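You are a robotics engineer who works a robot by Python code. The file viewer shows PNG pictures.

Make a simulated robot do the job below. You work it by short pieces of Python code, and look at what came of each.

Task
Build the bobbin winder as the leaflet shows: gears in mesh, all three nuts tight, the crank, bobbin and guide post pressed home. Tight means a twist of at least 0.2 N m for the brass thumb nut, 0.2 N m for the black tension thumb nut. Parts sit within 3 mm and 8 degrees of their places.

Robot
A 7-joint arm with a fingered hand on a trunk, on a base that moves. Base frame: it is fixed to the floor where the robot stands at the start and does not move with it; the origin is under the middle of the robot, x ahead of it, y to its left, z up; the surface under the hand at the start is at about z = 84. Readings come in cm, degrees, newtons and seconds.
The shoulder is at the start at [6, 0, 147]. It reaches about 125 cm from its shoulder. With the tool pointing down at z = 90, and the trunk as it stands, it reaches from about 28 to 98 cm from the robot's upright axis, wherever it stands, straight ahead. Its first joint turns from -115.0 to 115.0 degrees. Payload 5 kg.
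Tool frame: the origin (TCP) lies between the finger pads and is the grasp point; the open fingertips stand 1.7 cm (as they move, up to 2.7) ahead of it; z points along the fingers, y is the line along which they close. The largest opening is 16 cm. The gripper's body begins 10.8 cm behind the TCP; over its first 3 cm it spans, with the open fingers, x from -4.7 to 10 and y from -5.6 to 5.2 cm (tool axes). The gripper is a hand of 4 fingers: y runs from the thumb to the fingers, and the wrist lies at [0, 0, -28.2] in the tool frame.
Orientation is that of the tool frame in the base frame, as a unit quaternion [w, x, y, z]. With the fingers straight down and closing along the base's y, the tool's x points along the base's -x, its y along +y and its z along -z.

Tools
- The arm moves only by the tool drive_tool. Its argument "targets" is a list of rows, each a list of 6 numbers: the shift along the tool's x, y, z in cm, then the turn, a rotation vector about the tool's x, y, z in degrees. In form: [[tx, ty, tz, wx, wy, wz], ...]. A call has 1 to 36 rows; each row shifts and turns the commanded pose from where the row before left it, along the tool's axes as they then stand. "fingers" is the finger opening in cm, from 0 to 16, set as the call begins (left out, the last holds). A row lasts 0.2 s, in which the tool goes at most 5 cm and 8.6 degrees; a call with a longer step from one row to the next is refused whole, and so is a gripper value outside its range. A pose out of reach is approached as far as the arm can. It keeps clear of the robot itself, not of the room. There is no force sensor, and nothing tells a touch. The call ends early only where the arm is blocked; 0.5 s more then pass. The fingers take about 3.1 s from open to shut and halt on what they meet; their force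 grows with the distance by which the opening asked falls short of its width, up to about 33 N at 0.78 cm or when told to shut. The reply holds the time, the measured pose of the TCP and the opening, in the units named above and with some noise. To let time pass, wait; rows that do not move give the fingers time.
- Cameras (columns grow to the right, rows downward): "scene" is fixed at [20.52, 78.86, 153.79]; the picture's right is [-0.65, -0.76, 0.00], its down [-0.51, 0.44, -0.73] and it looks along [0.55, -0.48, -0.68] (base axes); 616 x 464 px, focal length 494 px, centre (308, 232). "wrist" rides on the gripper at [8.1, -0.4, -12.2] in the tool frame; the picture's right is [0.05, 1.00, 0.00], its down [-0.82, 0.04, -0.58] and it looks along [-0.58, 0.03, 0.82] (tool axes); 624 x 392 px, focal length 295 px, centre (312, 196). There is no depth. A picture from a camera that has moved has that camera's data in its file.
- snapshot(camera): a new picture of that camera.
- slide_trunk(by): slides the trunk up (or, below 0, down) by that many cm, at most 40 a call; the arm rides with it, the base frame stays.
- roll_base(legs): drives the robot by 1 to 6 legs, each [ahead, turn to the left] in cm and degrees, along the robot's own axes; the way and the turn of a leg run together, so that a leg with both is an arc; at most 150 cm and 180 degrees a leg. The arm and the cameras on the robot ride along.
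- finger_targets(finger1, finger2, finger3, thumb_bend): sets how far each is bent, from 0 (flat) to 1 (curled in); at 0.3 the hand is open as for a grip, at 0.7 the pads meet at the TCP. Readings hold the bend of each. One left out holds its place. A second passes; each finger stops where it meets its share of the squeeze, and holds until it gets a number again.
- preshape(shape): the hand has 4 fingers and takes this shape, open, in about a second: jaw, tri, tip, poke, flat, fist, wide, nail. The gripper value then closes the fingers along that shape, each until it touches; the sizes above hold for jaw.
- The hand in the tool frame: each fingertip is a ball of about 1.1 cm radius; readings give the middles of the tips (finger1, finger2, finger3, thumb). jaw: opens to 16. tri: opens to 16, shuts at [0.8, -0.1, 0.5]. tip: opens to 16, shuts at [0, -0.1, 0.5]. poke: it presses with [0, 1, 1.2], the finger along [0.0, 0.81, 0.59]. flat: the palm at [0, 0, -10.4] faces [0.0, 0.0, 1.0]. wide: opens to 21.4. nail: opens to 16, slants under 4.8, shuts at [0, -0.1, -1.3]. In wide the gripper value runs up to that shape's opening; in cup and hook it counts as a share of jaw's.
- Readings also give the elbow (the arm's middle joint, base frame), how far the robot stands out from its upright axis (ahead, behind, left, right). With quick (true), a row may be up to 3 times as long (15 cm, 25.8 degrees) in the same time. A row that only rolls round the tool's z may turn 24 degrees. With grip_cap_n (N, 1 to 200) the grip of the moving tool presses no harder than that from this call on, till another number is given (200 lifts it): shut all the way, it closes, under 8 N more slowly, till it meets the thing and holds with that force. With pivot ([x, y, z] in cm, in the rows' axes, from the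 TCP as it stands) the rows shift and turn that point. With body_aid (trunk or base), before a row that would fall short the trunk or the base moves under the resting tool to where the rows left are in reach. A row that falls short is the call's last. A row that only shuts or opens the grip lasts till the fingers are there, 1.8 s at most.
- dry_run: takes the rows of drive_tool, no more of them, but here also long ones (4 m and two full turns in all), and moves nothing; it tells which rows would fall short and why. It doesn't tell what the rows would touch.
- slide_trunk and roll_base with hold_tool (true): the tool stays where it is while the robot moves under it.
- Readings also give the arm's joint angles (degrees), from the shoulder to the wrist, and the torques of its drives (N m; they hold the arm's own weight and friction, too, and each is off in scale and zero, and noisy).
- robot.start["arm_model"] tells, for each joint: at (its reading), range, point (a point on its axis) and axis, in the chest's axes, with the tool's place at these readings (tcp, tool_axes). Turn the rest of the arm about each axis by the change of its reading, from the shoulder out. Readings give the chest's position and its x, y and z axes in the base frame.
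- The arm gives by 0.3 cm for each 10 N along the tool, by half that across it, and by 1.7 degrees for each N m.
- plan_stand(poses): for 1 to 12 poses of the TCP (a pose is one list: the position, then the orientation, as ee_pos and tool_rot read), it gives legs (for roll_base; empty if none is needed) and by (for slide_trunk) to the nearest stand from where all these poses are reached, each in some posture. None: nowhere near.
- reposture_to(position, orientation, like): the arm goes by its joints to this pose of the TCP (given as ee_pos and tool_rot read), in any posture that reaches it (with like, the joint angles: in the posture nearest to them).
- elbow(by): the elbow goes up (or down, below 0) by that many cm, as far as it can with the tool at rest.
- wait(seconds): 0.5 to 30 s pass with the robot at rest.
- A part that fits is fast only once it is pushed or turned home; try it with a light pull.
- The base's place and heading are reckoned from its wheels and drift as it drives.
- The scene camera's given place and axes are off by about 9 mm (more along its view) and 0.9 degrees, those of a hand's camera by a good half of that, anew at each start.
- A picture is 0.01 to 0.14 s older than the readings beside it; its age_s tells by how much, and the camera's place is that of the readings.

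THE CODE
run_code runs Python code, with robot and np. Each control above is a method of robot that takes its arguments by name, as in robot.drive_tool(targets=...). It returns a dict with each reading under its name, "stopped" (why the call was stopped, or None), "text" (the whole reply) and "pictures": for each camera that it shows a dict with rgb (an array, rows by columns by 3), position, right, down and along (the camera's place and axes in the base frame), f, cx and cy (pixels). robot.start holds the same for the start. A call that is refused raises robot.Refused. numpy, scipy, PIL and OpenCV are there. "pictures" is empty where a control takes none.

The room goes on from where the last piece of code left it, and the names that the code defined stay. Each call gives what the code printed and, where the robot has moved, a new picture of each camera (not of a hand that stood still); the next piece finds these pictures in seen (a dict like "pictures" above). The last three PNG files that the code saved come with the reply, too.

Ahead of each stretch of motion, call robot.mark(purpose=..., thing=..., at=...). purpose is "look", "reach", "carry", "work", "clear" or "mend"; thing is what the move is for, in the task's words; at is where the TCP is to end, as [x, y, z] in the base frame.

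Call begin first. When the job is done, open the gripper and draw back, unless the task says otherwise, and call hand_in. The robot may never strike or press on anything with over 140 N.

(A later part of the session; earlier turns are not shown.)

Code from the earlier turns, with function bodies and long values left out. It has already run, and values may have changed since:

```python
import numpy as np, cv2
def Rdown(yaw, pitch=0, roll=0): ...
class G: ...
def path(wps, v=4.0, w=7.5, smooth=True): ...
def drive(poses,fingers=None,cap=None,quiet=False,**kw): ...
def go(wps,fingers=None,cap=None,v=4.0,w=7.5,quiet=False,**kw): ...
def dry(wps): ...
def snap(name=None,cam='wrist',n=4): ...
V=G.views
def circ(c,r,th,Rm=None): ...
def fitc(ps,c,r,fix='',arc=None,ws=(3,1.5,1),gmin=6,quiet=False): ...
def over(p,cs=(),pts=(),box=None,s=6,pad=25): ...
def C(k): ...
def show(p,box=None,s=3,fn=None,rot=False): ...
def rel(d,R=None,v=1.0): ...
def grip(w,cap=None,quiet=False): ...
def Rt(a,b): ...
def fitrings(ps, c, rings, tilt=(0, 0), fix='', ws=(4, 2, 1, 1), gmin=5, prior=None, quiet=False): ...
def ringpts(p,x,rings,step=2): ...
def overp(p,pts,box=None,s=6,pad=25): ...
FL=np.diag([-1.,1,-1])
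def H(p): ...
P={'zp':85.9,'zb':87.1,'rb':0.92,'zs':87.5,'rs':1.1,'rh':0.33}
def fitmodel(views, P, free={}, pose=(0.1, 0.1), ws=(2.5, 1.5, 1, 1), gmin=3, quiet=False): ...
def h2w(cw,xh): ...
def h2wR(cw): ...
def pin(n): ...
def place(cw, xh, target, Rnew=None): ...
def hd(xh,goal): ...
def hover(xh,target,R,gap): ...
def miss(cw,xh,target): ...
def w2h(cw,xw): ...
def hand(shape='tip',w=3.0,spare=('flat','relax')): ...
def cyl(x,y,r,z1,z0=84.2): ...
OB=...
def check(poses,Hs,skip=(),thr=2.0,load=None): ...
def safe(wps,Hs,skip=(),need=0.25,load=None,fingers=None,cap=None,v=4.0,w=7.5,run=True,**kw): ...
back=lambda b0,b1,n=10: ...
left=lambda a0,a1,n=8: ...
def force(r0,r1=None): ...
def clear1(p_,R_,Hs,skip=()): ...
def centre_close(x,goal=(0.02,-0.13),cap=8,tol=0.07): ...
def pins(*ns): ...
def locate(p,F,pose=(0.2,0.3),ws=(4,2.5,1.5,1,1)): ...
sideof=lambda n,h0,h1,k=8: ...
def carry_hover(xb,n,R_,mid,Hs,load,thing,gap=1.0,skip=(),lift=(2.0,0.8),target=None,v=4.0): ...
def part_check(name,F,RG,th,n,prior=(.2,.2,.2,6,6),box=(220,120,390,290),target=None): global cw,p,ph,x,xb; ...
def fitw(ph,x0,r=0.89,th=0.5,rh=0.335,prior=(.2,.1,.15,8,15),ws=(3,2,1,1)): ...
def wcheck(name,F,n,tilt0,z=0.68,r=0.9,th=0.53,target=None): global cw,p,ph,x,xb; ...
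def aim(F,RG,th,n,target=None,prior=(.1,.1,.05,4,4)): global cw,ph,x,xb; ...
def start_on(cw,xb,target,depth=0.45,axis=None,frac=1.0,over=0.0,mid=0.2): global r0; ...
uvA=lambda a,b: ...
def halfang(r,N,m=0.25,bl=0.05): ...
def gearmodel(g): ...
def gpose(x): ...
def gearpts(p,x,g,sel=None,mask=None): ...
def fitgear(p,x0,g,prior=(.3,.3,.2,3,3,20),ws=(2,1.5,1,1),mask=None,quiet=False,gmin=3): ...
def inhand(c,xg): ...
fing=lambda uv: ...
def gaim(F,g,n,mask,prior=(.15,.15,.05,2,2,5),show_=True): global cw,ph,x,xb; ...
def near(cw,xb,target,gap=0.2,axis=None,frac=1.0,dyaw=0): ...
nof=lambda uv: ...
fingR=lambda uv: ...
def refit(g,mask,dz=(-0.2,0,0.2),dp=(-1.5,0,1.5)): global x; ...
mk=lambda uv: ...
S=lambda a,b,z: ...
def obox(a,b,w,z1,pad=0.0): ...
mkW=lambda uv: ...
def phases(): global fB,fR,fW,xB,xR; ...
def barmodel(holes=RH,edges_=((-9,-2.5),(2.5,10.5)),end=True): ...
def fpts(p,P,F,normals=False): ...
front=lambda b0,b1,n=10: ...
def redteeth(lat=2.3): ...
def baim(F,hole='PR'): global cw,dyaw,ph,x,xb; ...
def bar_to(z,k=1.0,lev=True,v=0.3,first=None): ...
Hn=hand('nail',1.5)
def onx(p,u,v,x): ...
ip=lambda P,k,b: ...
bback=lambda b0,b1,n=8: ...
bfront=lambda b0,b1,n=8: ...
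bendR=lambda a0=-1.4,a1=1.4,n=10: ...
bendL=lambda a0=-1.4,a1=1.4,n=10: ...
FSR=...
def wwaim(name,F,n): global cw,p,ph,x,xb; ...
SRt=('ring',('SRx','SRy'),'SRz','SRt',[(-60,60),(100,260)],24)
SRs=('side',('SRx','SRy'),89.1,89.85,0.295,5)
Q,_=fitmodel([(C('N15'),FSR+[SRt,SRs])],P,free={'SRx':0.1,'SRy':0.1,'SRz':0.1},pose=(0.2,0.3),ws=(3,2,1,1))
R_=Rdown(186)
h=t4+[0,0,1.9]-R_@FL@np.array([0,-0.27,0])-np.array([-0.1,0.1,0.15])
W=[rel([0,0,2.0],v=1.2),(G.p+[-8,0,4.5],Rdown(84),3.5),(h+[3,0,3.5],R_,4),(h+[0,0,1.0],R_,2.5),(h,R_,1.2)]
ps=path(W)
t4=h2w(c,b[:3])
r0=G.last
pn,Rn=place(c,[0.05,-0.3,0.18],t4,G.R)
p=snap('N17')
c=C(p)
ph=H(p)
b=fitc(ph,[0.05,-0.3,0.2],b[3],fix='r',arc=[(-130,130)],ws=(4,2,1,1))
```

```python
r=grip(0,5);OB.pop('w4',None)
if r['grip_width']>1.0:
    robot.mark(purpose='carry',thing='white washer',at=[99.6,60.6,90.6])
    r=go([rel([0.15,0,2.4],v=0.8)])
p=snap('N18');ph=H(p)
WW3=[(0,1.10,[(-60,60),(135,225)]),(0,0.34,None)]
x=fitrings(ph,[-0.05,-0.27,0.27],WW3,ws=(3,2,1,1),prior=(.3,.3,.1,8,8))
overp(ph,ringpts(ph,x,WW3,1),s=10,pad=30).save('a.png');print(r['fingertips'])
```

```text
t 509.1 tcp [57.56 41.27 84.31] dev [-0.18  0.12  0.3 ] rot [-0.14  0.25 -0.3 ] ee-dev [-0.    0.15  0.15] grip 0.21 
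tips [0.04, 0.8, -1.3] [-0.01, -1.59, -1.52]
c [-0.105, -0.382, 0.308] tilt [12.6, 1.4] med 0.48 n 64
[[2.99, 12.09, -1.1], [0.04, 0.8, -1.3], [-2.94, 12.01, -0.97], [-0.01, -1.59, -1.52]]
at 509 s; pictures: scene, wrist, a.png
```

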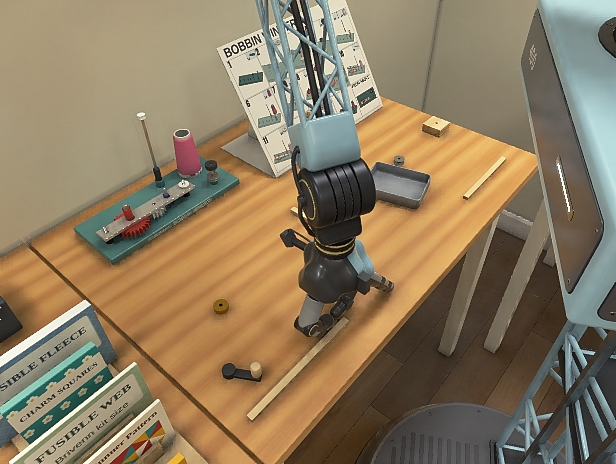

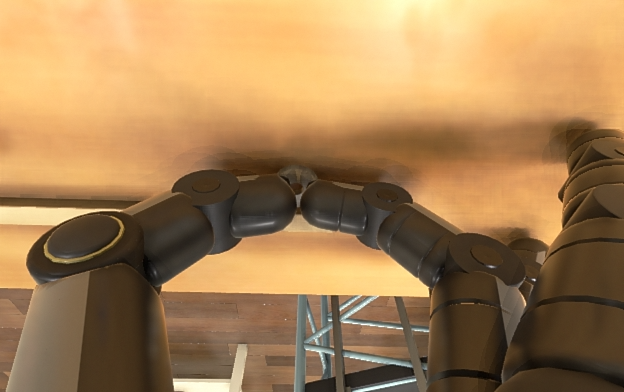

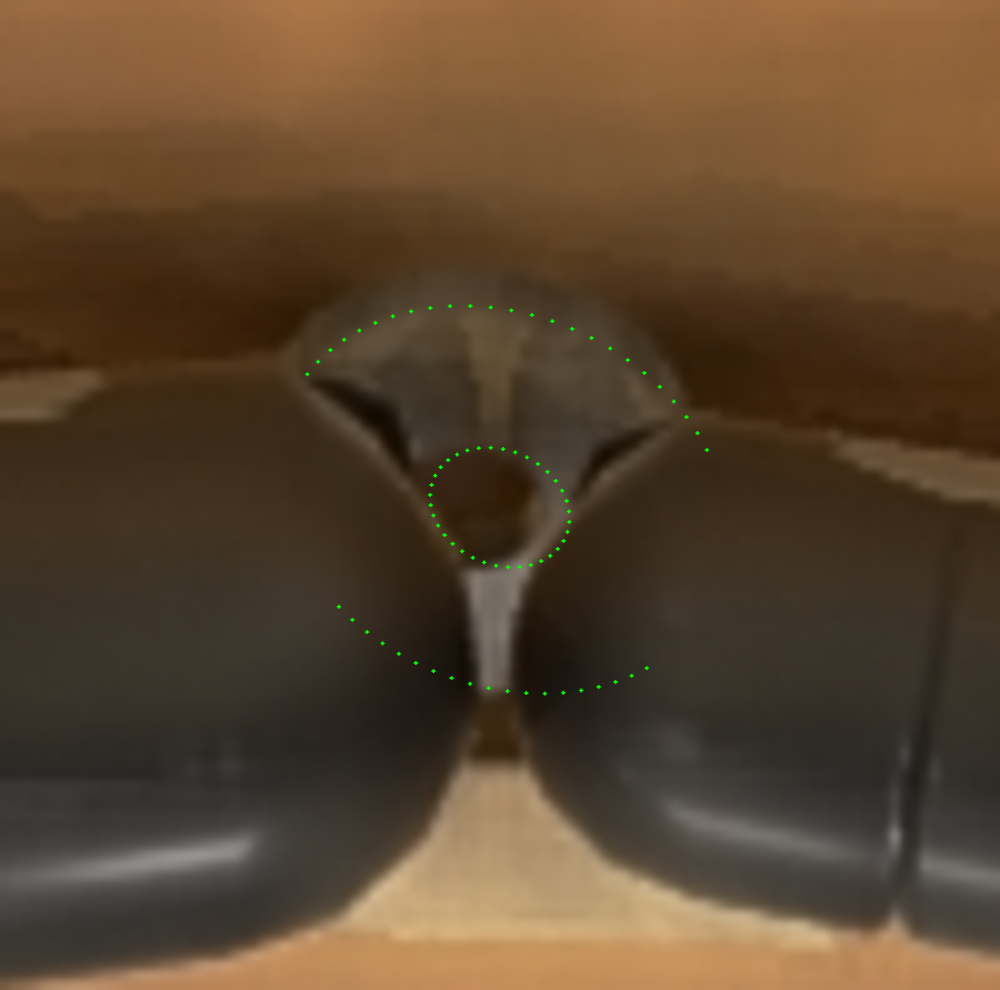

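```python
robot.mark(purpose='mend',thing='white washer',at=(G.p+[0.05,0,-0.3]).round(1).tolist())
grip(3.1);r0=G.last
p=snap('N19');ph=H(p);b=fitc(ph,[-0.05,-0.4,0.25],1.094,fix='r',arc=[(-130,130)],ws=(4,2,1,1))
d=hd([b[0],b[1],0],[0.0,-0.3,0])
go([rel(d+[0,0,-0.33],v=0.11)]);print(force(r0))
p=snap('N20');c=C(p);ph=H(p)
b=fitc(ph,[0.0,-0.3,0.5],1.094,fix='r',arc=[(-130,130)],ws=(4,2,1,1));print(h2w(c,b[:3]),G.last['fingertips']);over(ph,[b],s=8,pad=50).save('a.png')
```

```text
t 510.2 tcp [57.56 41.28 84.32] dev [-0.18  0.12  0.31] rot [-0.09  0.25 -0.3 ] ee-dev [-0.    0.15  0.16] grip 3.09 
tips [0.0, 2.61, -1.19] [-0.07, -2.88, -1.37]
c [-0.593, -0.39, 0.992] r 1.094 med 0.65 n 30
t 512.4 tcp [58.04 41.42 84.05] dev [-0.29  0.11  0.37] rot [-0.02  0.28 -0.23] ee-dev [-0.21  0.14  0.45] grip 3.14 
[ 1.1  0.7 -1.7]
c [0.275, -0.288, -0.171] r 1.094 med 0.57 n 28
[57.73 41.68 83.88] [[3.01, 12.4, -1.37], [0.0, 2.61, -1.19], [-3.04, 12.51, -1.49], [-0.09, -2.76, -1.45]]
at 512 s; pictures: scene, wrist, a.png
```

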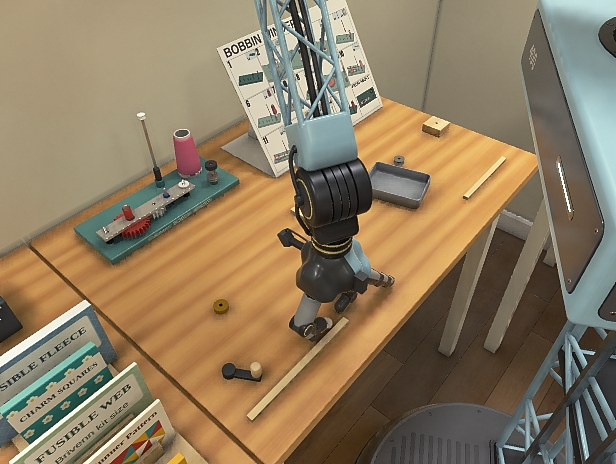

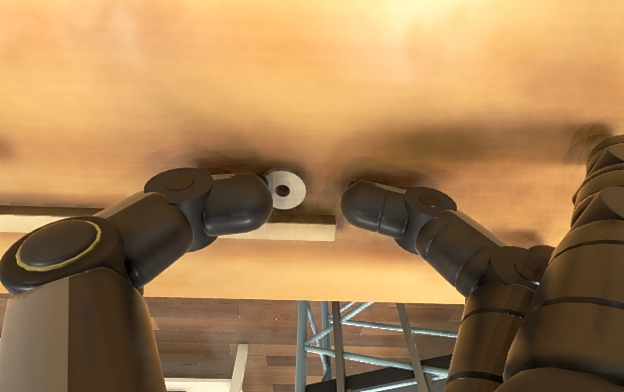

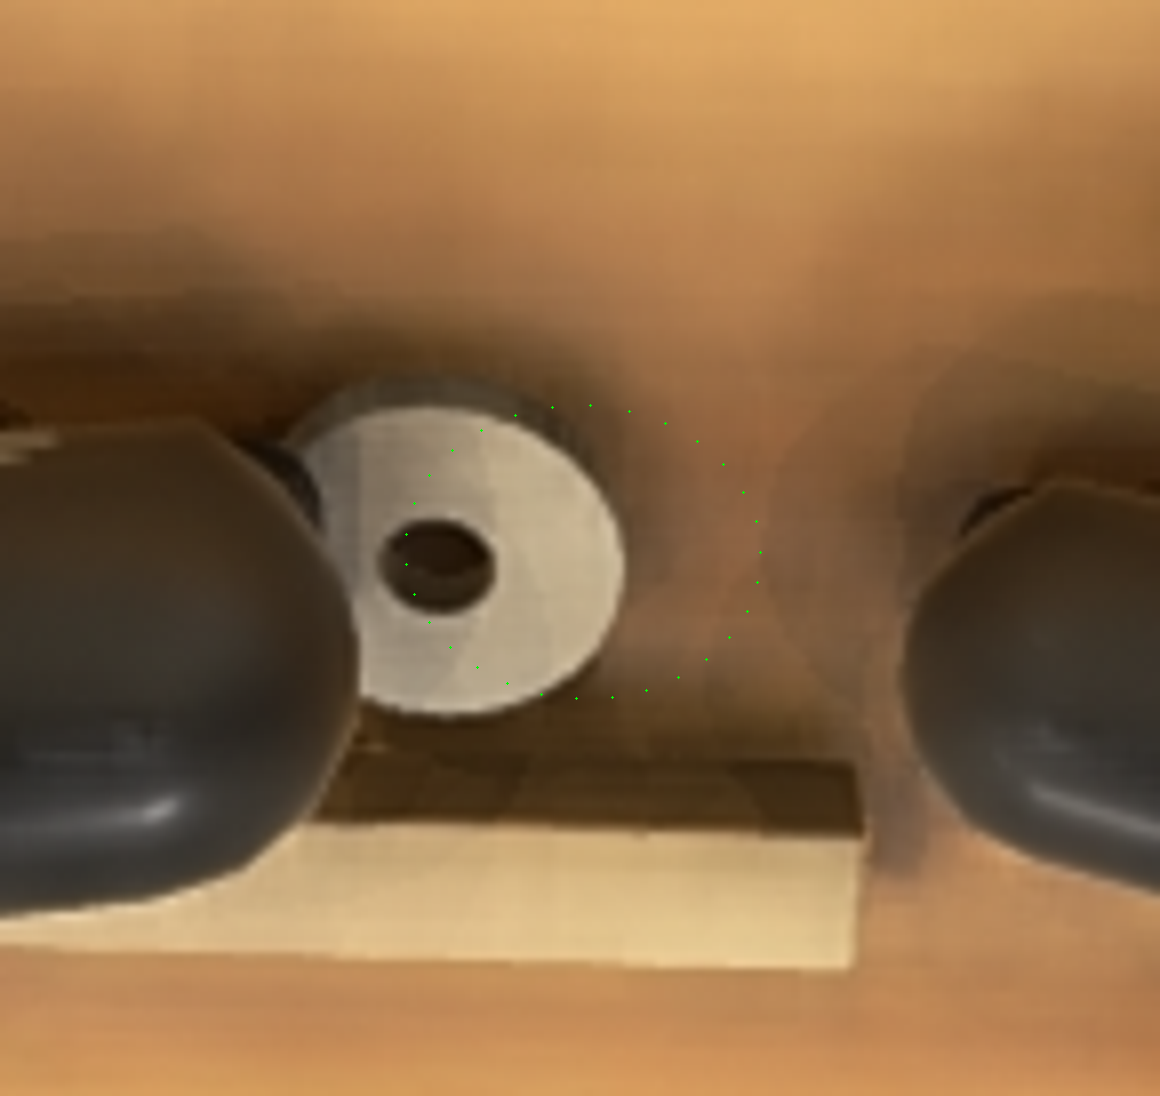

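```python
for k in ('N17','N19','N20'):
    q=H(k)
    x0={'N17':[-0.05,-0.3,0.27],'N19':[-0.05,-1.2,0.27],'N20':[0,-1.2,0.3]}[k]
    bb=fitc(q,x0,1.094,fix='r',arc=[(-20,170)] if k!='N17' else None,ws=(5,3,2,1,1));aa=fitc(q,bb[:3],0.34,fix='z',ws=(2,1))
    print(k,h2w(C(k),bb[:3]),V[k]['read']['joint torques'])
over(ph,[bb,aa],s=8,pad=50).save('a.png');show(V['N19'],(240,140,370,250),8,'b.png')
# rail top corners (true parallax of the hand)
```

```text
c [-0.058, -0.329, 0.276] r 1.094 med 0.08 n 72
c [-0.058, -0.329, 0.276] r 0.335 med 0.05 n 72
N17 [57.59 41.61 84.59] [-1.83, -35.27, 3.54, 5.23, 0.06, -0.26, 0.24]
c [-0.081, -1.361, 0.3] r 1.094 med 0.11 n 24
c [-0.081, -1.374, 0.3] r 0.336 med 0.05 n 72
N19 [57.51 42.63 84.61] [-1.59, -35.57, 2.41, 4.52, 0.01, -0.25, 0.06]
c [0.065, -1.146, 0.295] r 1.094 med 0.10 n 23
c [0.074, -1.149, 0.295] r 0.342 med 0.05 n 72
N20 [57.86 42.55 84.35] [-0.77, -35.38, 3.03, 3.39, -0.11, 0.04, 0.0]
at 512 s; pictures: a.png, b.png
```

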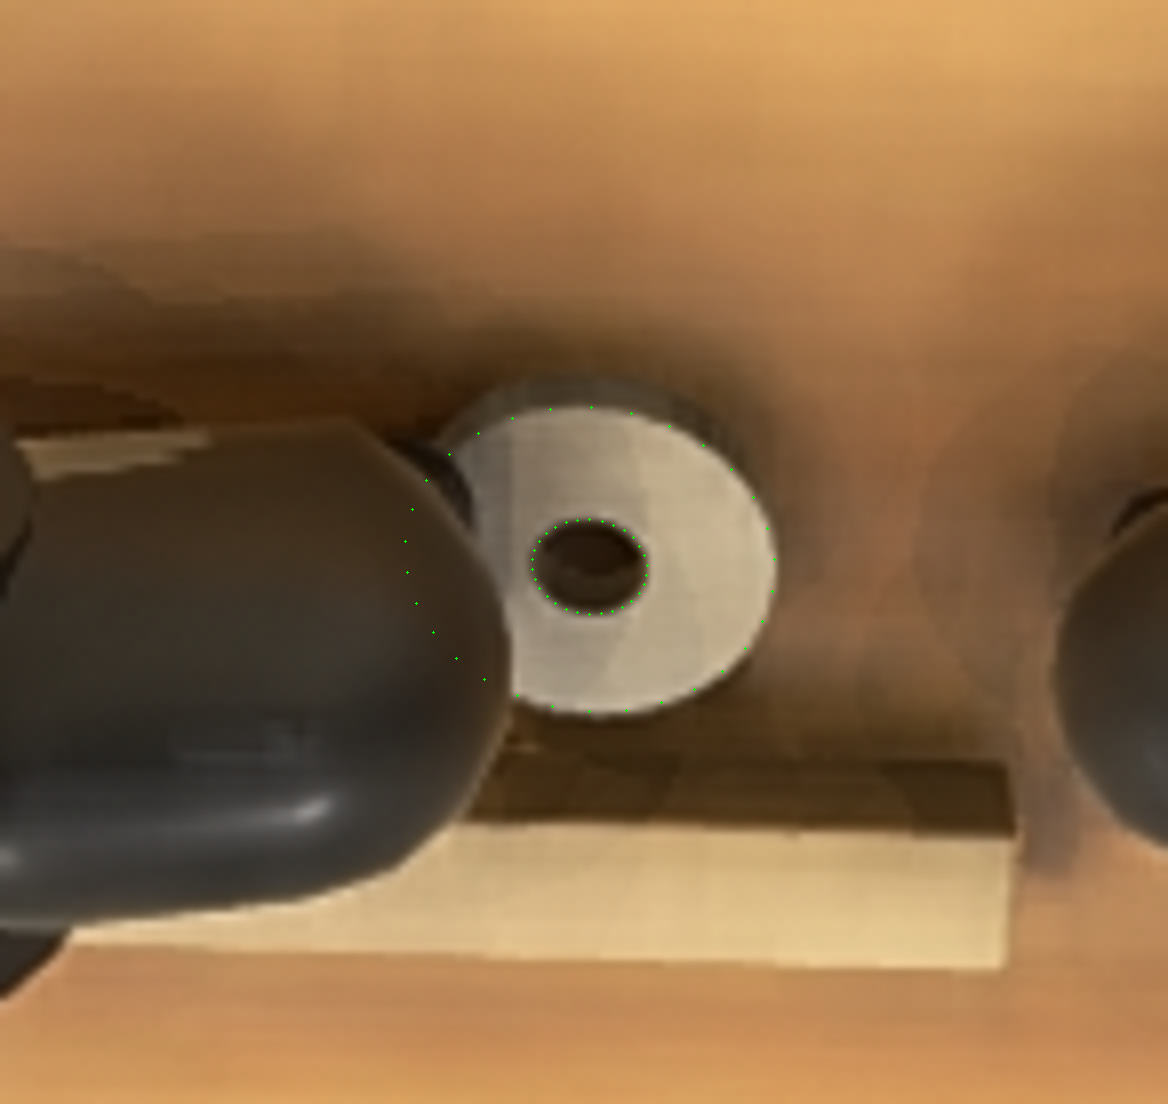

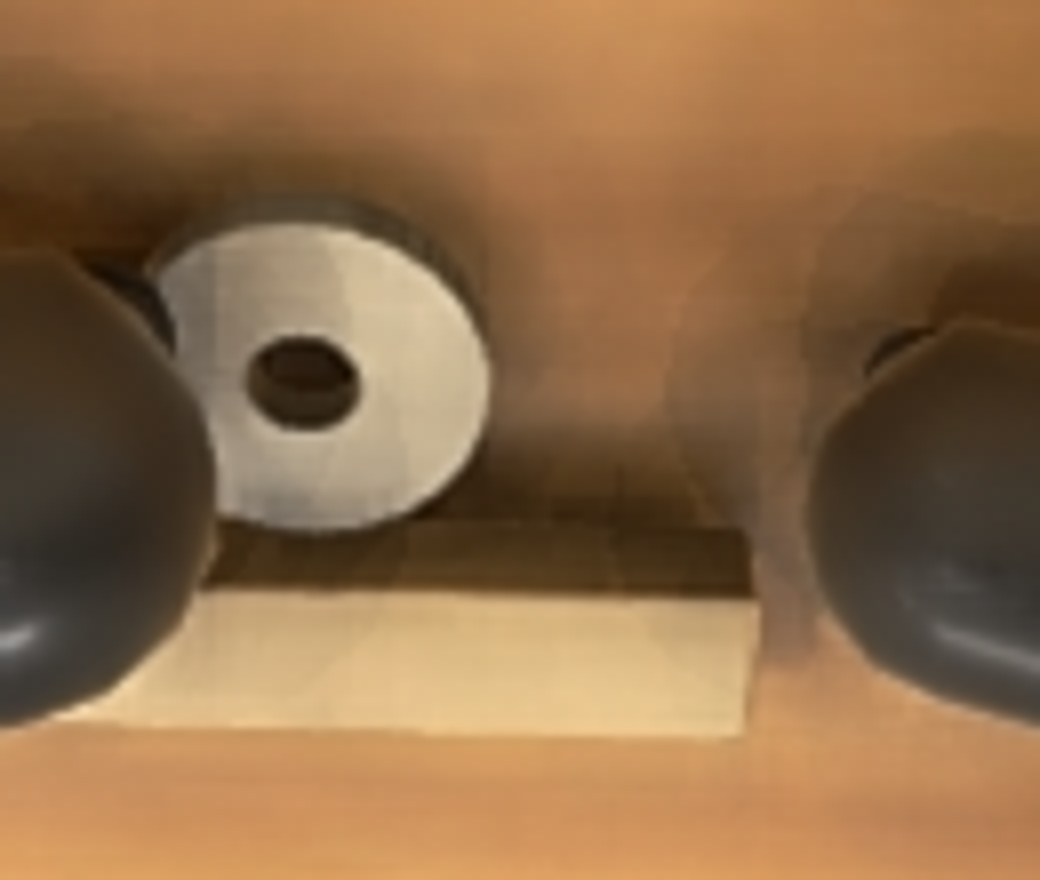

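```python
d=hd([bb[0],bb[1],0],[-0.08,-0.2,0]);print(d)
p0=G.p.copy();robot.mark(purpose='mend',thing='white washer',at=(p0+d).round(1).tolist())
go([(p0+[0,0,0.8],G.R,0.4),(p0+d+[0,0,0.8],G.R,0.4),(np.r_[(p0+d)[:2],83.58],G.R,0.25)]);print(force(V['N16']['read']))
p=snap('N21');c=C(p);ph=H(p)
b=fitc(ph,[-0.1,-0.3,0.6],1.094,fix='r',ws=(6,4,2,1,1));print(h2w(c,b[:3]),G.last['fingertips']);over(ph,[b],s=8,pad=50).save('a.png')
```

```text
[-0.24  0.93  0.  ]
t 514.7 tcp [57.97 42.47 83.88] dev [-0.11  0.23  0.3 ] rot [-0.15  0.17 -0.26] ee-dev [-0.06  0.22  0.35] grip 3.16 
[ 0.5  0.5 -4.7]
c [-0.087, -0.398, 0.636] r 1.094 med 0.08 n 72
[58.02 42.87 84.51] [[3.01, 12.4, -1.37], [0.0, 2.61, -1.19], [-3.04, 12.51, -1.49], [0.04, -2.69, -1.42]]
at 515 s; pictures: scene, wrist, a.png
```

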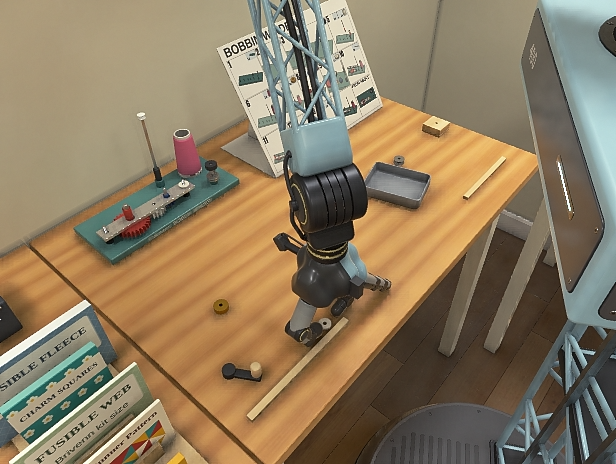

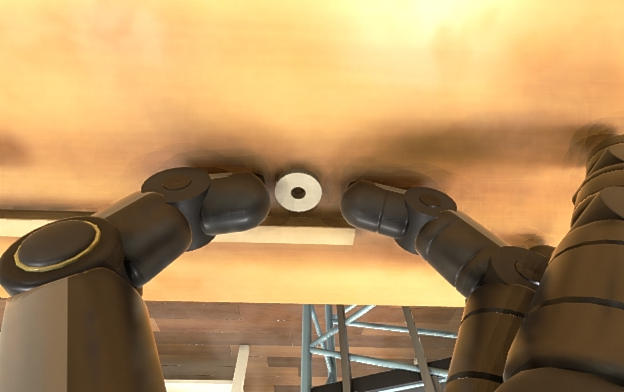

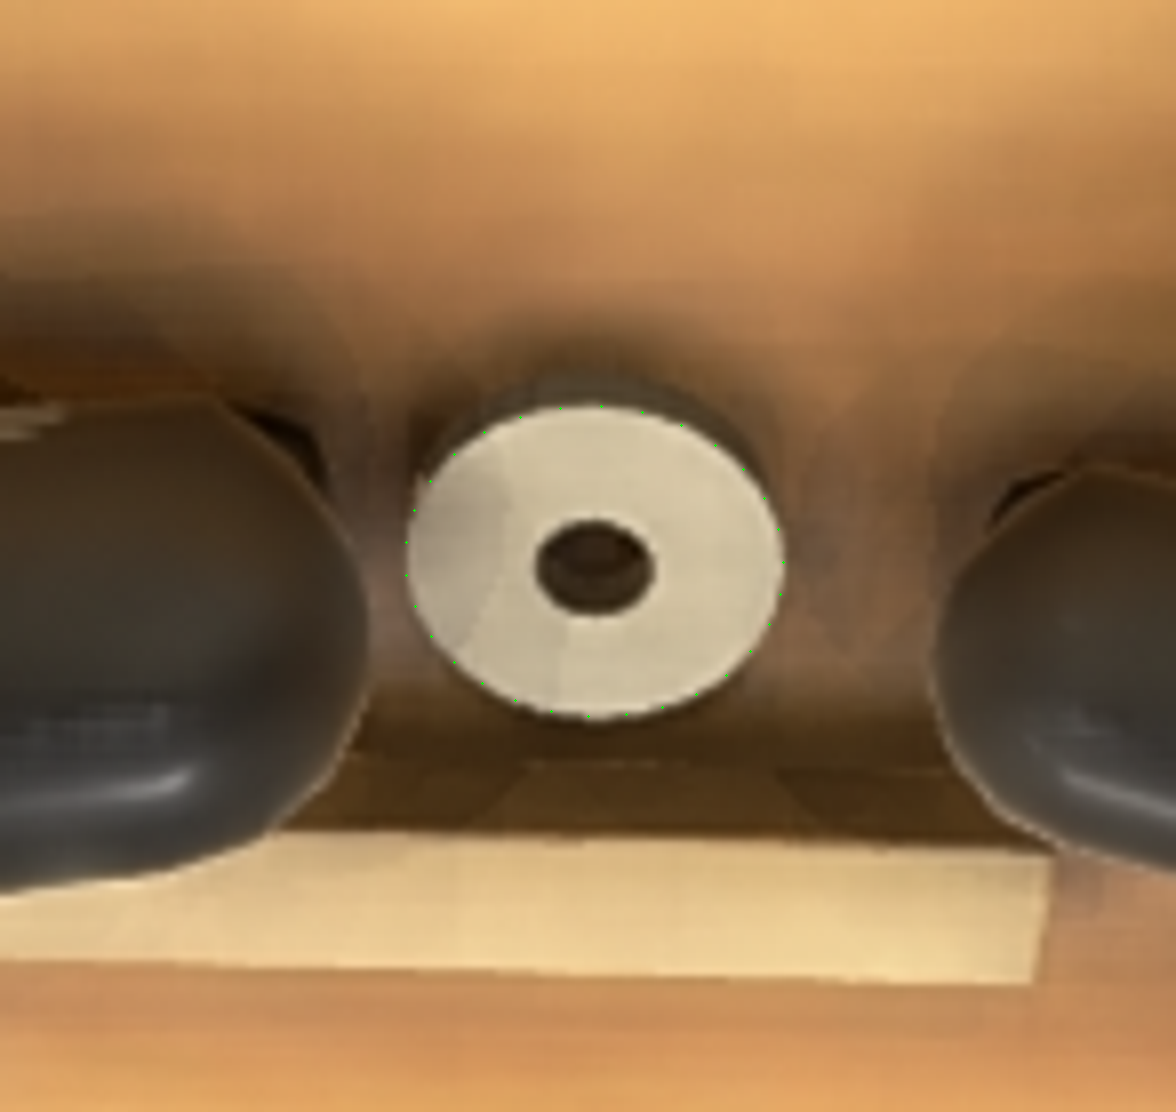

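```python
r=grip(0,5)
p=snap('N22');ph=H(p)
x=fitrings(ph,b[:3]+[0,0.08,0],WW3,ws=(3,2,1,1),prior=(.3,.3,.1,8,8))
if r['grip_width']>1.0 and abs(x[3])<6:
    robot.mark(purpose='carry',thing='white washer',at=[99.6,60.6,90.6])
    r=go([rel([0.1,0,2.4],v=0.8)])
    p=snap('N23');ph=H(p);x=fitrings(ph,x[:3],WW3,tilt=x[3:],ws=(3,2,1,1),prior=(.3,.3,.1,8,8))
overp(ph,ringpts(ph,x,WW3,1),s=10,pad=30).save('a.png');print(r['fingertips'])
```

```text
t 515.4 tcp [57.96 42.5  83.89] dev [-0.12  0.26  0.31] rot [-0.1   0.18 -0.26] ee-dev [-0.08  0.25  0.35] grip 2.13 
tips [-0.05, 1.88, -1.17] [0.05, -2.37, -1.4]
c [-0.084, -0.25, 0.605] tilt [0.0, 0.2] med 0.07 n 85
t 517.3 tcp [58.1  42.29 86.1 ] dev [-0.08  0.06  0.12] rot [-0.1   0.18 -0.41] ee-dev [0.12 0.26 0.26] grip 1.23 
c [-0.152, -0.268, 0.578] tilt [-0.4, 0.0] med 0.09 n 85
[[3.0, 10.05, 0.22], [0.04, 1.55, -1.1], [-3.02, 10.05, 0.25], [0.01, -2.14, -1.32]]
at 517 s; pictures: scene, wrist, a.png
```

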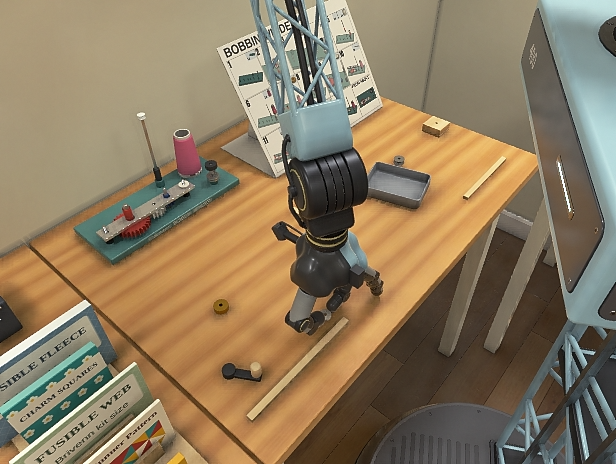

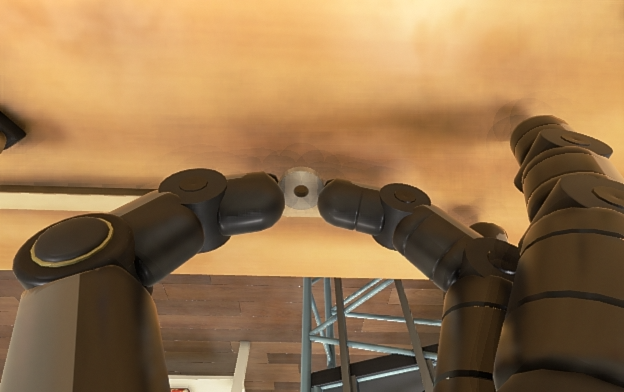

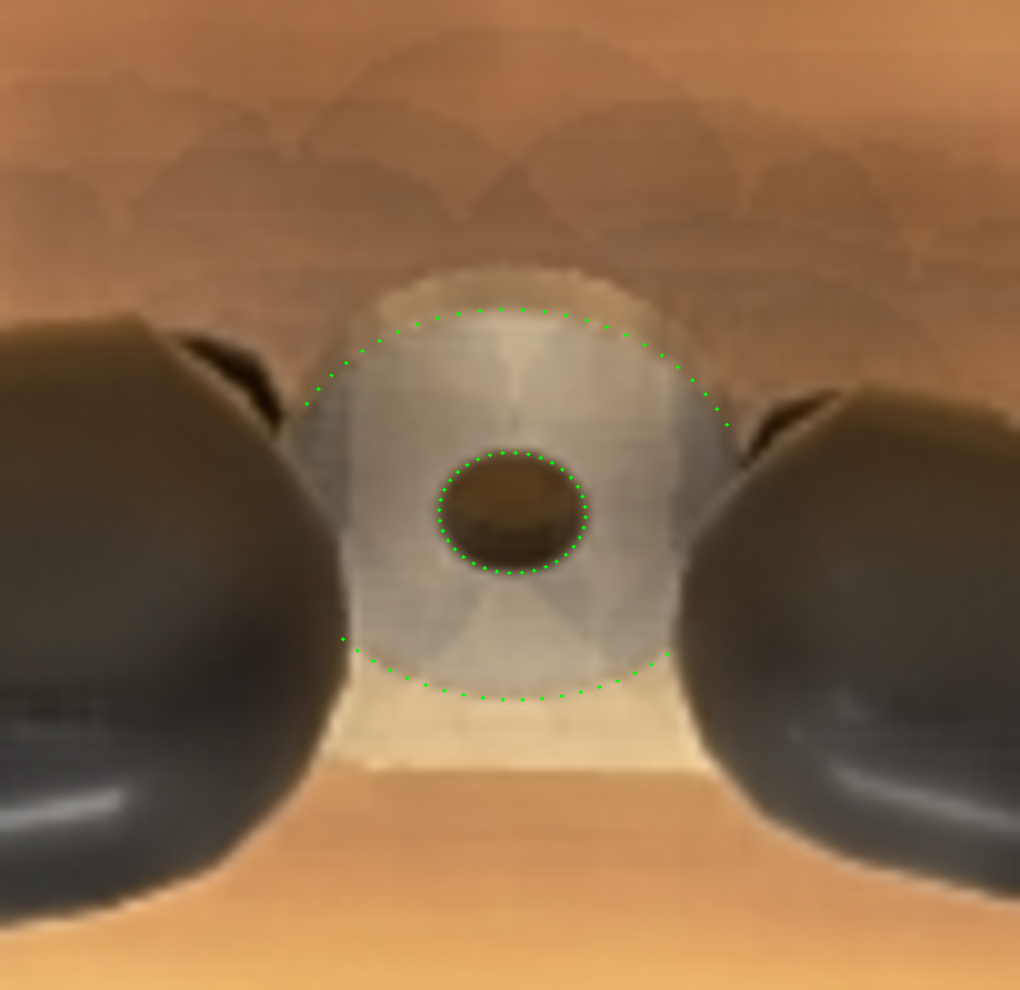

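```python
R_=Rdown(105);xb=x[:3]-[0,0,0.38];G.pdev=np.array([-0.08,-0.05,-0.05])
h=hover(xb,pin('SL'),R_,0.65)
robot.mark(purpose='carry',thing='white washer',at=h.round(1).tolist())
safe([(G.p+[4,1.5,6],Rdown(178),3),(h+[-5,0,2.5],R_,4),(h,R_,1.5)],Hn,skip=('table','SL'),load=[(0,-0.3,-0.4,1.1)])
p=snap('N24');show(p,(160,0,470,330),4,'a.png')
```

```text
clear: bar/load 1.4@17, rail/load 1.5@0, spL/load 1.9@17 of 18
t 521.9 tcp [99.71 60.52 90.48] dev [-0.03 -0.14 -0.1 ] rot [-0.25  0.16 -0.05] ee-dev [-0.   -0.11 -0.01] grip 1.22
at 522 s; pictures: scene, wrist, a.png
```

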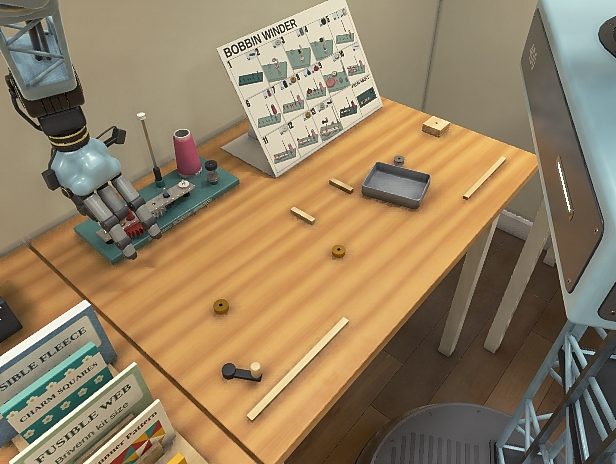

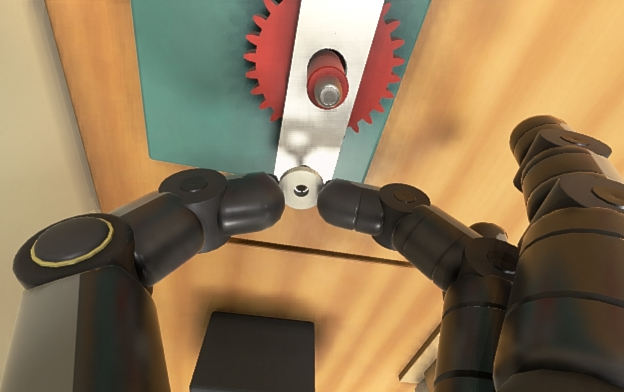

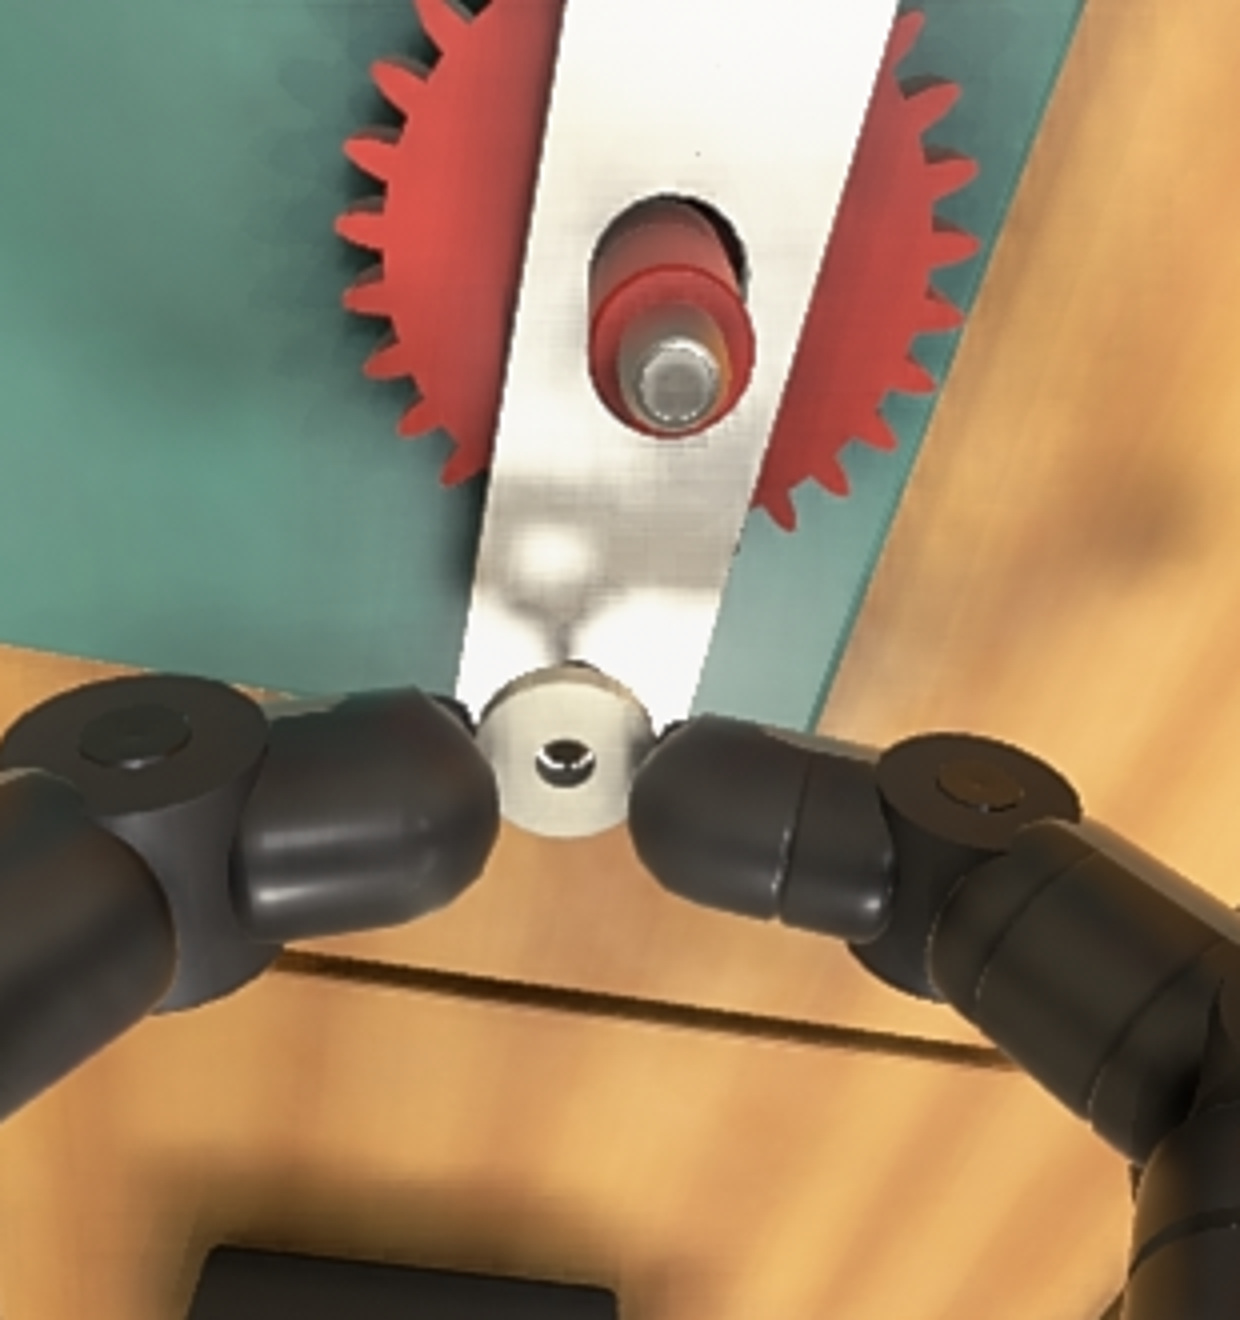

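```python
P.update(zRh=91.07,rRh=0.8,hPx=P['PRx'],hPy=P['PRy'],rhP=0.89,Rhx=P['PRx'],Rhy=P['PRy'])
Rh=('ring',('Rhx','Rhy'),'zRh','rRh',None,36);hP=('ring',('hPx','hPy'),'zbar','rhP',[(-70,70)],36)
FSL=[bback(11,18,12),bfront(11,18,12),back(12,21),front(11,20),left(6.8,9),Rh,hP,redteeth(1.9)]
Q,(cw,)=fitmodel([(C(p),FSL)],P,free={'zRh':0.05,'rRh':0.03,'hPx':0.05,'hPy':0.05,'rhP':0.05,'Rhx':0.05,'Rhy':0.05},pose=(0.2,0.3),ws=(4,2.5,1.5,1,1))
overp(cw,np.r_[fpts(cw,Q,FSL),circ(pin('SL'),0.21,np.radians(np.arange(0,360,30)))],box=(120,0,440,220),s=5).save('a.png')
```

```text
{'zRh': (np.float64(91.06), np.float64(0.048)), 'rRh': (np.float64(0.799), np.float64(0.004)), 'hPx': (np.float64(100.404), np.float64(0.012)), 'hPy': (np.float64(55.587), np.float64(0.015)), 'rhP': (np.float64(0.9), np.float64(0.014)), 'Rhx': (np.float64(100.493), np.float64(0.01)), 'Rhy': (np.float64(55.673), np.float64(0.014))}
view [0.125, -0.016, 0.103, -0.144, 0.372, -0.062] sd [0.02, 0.03, 0.01, 0.1, 0.08, 0.04]
at 522 s; pictures: a.png
```

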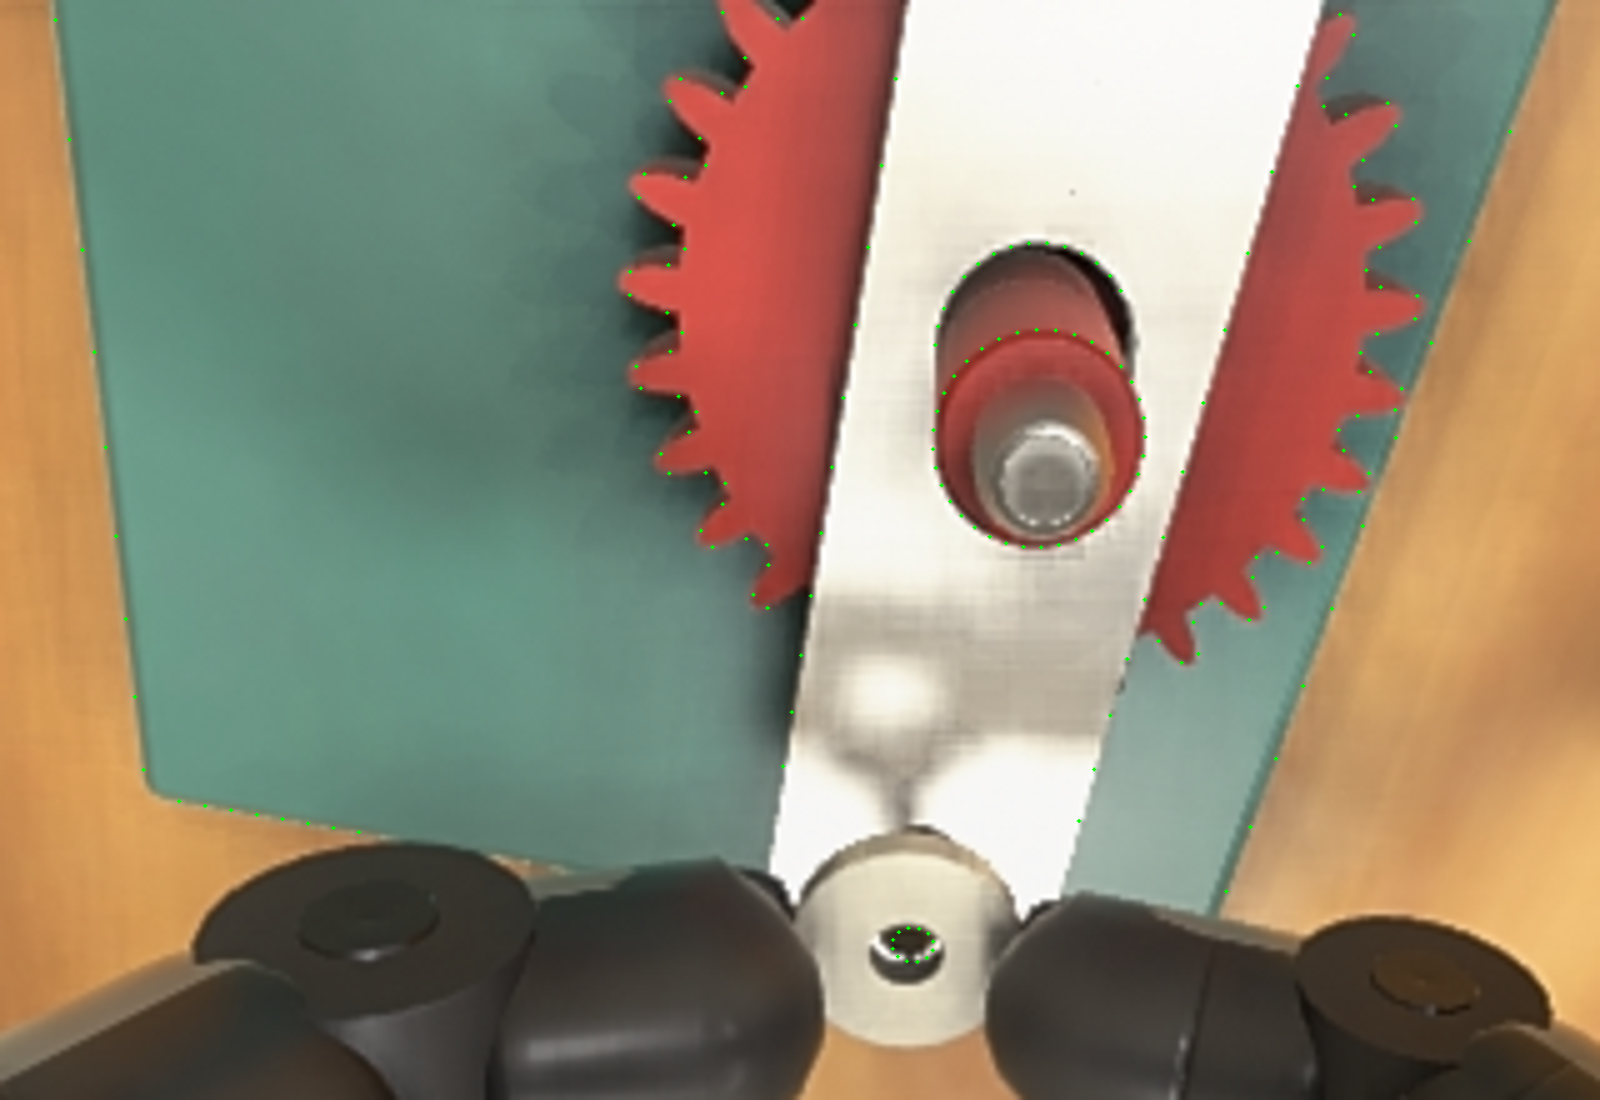

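```python
P.update(Q);WWo=[(0,1.10,[(-60,60),(135,225)])]
ph=H(p);x=fitrings(ph,x[:3],WWo+[(0,0.34,[(100,260)])],tilt=x[3:],ws=(2,1,1),prior=(.1,.1,.1,4,4))
xb=x[:3]-0.38*Rt(*x[3:])[:,2];miss(cw,xb,pin('SL'));print(h2wR(cw)@Rt(*x[3:])[:,2])
tip=circ(pin('SL'),0.21,np.radians(np.arange(0,360,20)))
overp(cw,np.r_[tip,[h2w(cw,q) for q in circ(xb,0.34,np.radians(np.arange(0,360,12)))],[h2w(cw,q) for q in circ(x[:3],0.34,np.radians(np.arange(0,360,12)))]],s=30,pad=10).save('a.png')
```

```text
c [-0.19, -0.264, 0.595] tilt [-1.9, 1.3] med 0.11 n 66
gap 0.72 miss at meeting [ 0.12 -0.14] pdev [ 0.03 -0.19  0.  ]
[-0.03  0.02  1.  ]
at 522 s; pictures: a.png
```

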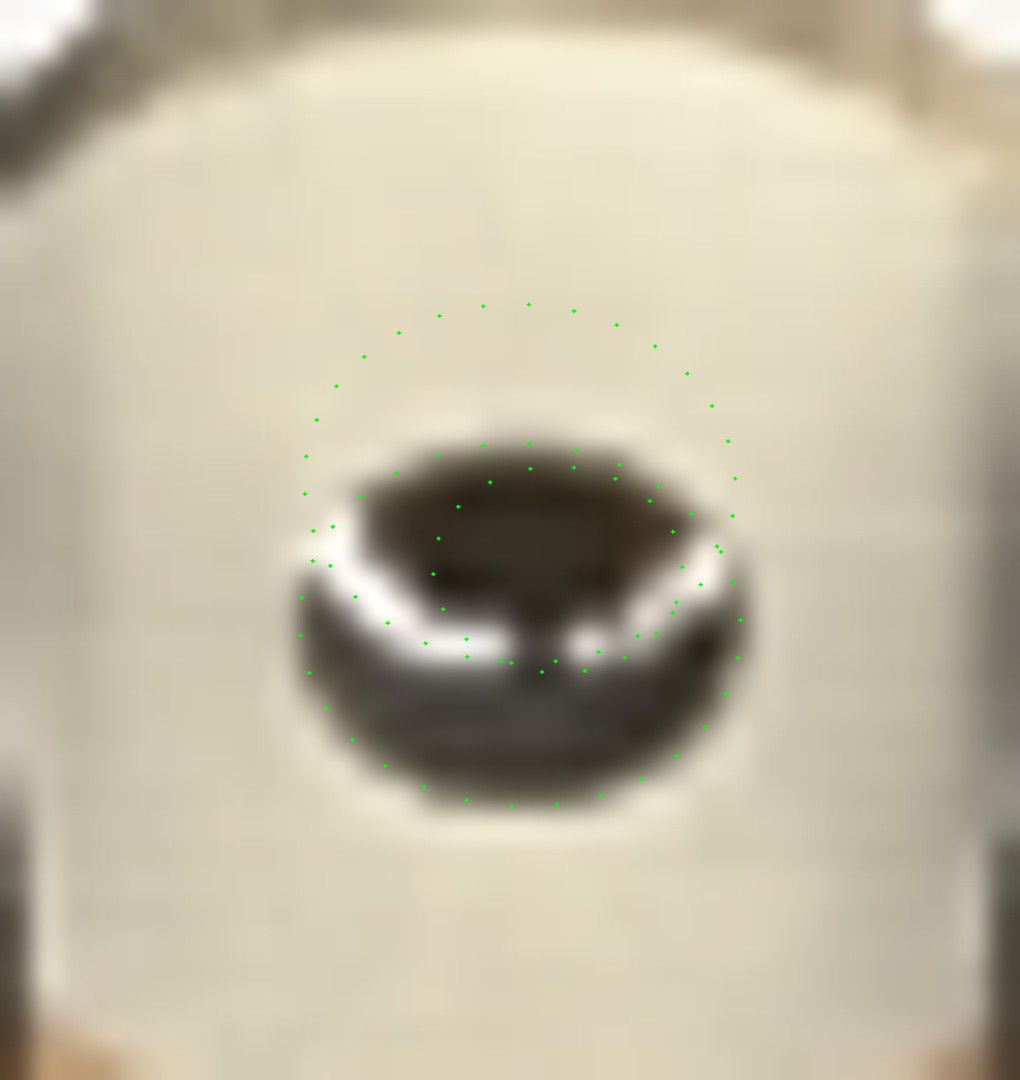

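```python
P['SLx']+=0.04;P['SLy']-=0.04
near(cw,xb,pin('SL'),gap=0.15);wwaim('N25',FSL,'SL')
```

```text
t 523.3 tcp [99.54 61.02 90.01] dev [-0.03 -0.11 -0.01] rot [-0.12  0.1  -0.05] ee-dev [ 0.05 -0.1  -0.13] grip 1.22 
view [0.128, -0.016, 0.065, -0.266, 0.319, -0.044] sd [0.01, 0.01, 0.01, 0.05, 0.04, 0.04]
c [-0.193, -0.263, 0.595] tilt [-1.3, 1.5] med 0.07 n 49
gap 0.18 miss at meeting [-0.    0.03] pdev [ 0.03 -0.18  0.04]
axis [-0.02  0.03  1.  ] foot [ 0.03 -0.09  0.18]
at 523 s; pictures: scene, wrist, a.png
```

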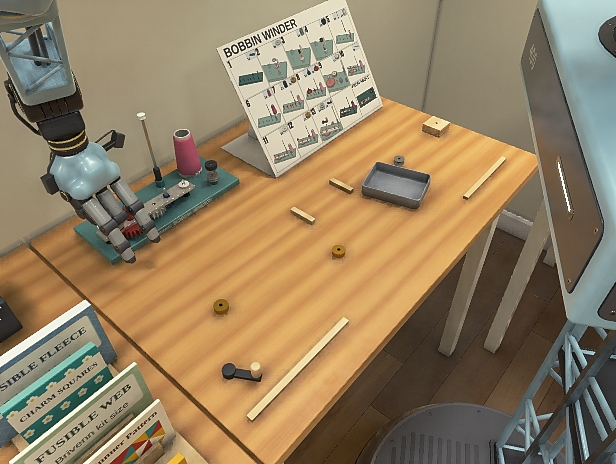

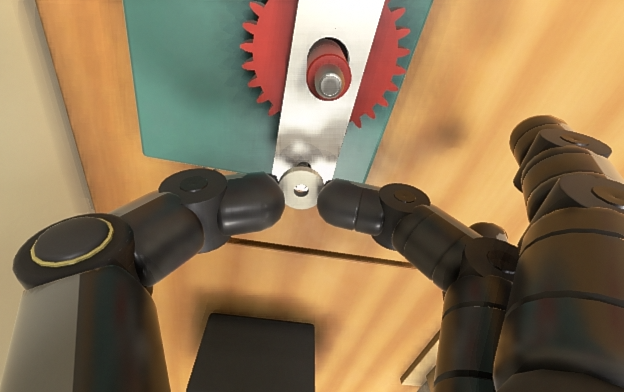

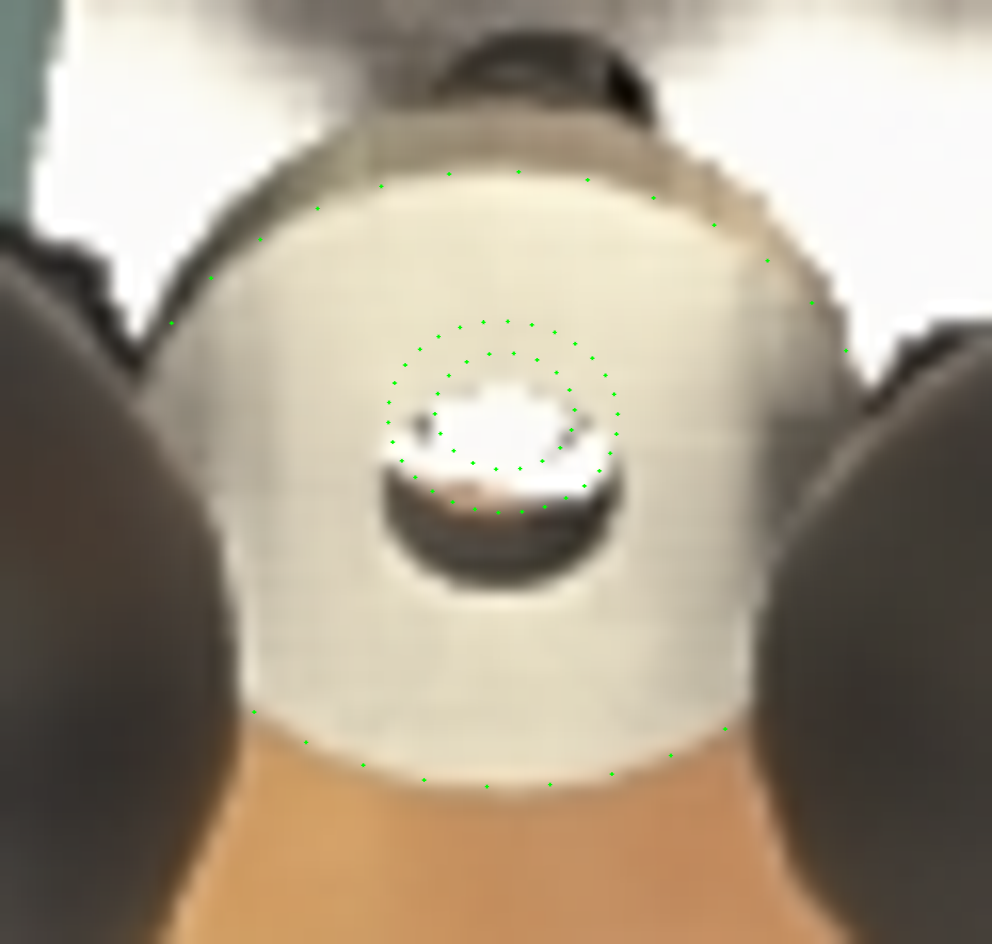

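```python
r0=G.last
go([rel([-0.03,0.11,-0.18],v=0.1),rel([-0.03,0.11,-0.65],v=0.16)]);print(force(r0))
wwaim('N26',FSL,'SL')
```

```text
t 525.1 tcp [99.59 61.08 89.24] dev [ 0.05 -0.16 -0.12] rot [-0.07  0.1  -0.04] ee-dev [-0.01 -0.1  -0.08] grip 1.11 
[ 0.1  0.7 -0.7]
view [0.073, 0.002, 0.115, -0.306, 0.328, -0.092] sd [0.01, 0.01, 0.01, 0.05, 0.04, 0.04]
c [-0.239, -0.285, 0.595] tilt [-1.4, 15.0] med 0.12 n 49
gap -0.52 miss at meeting [ 0.17 -0.48] pdev [ 0.06 -0.22 -0.03]
axis [-0.08  0.25  0.96] foot [ 0.09 -0.15 -0.52]
at 525 s; pictures: scene, wrist, a.png
```

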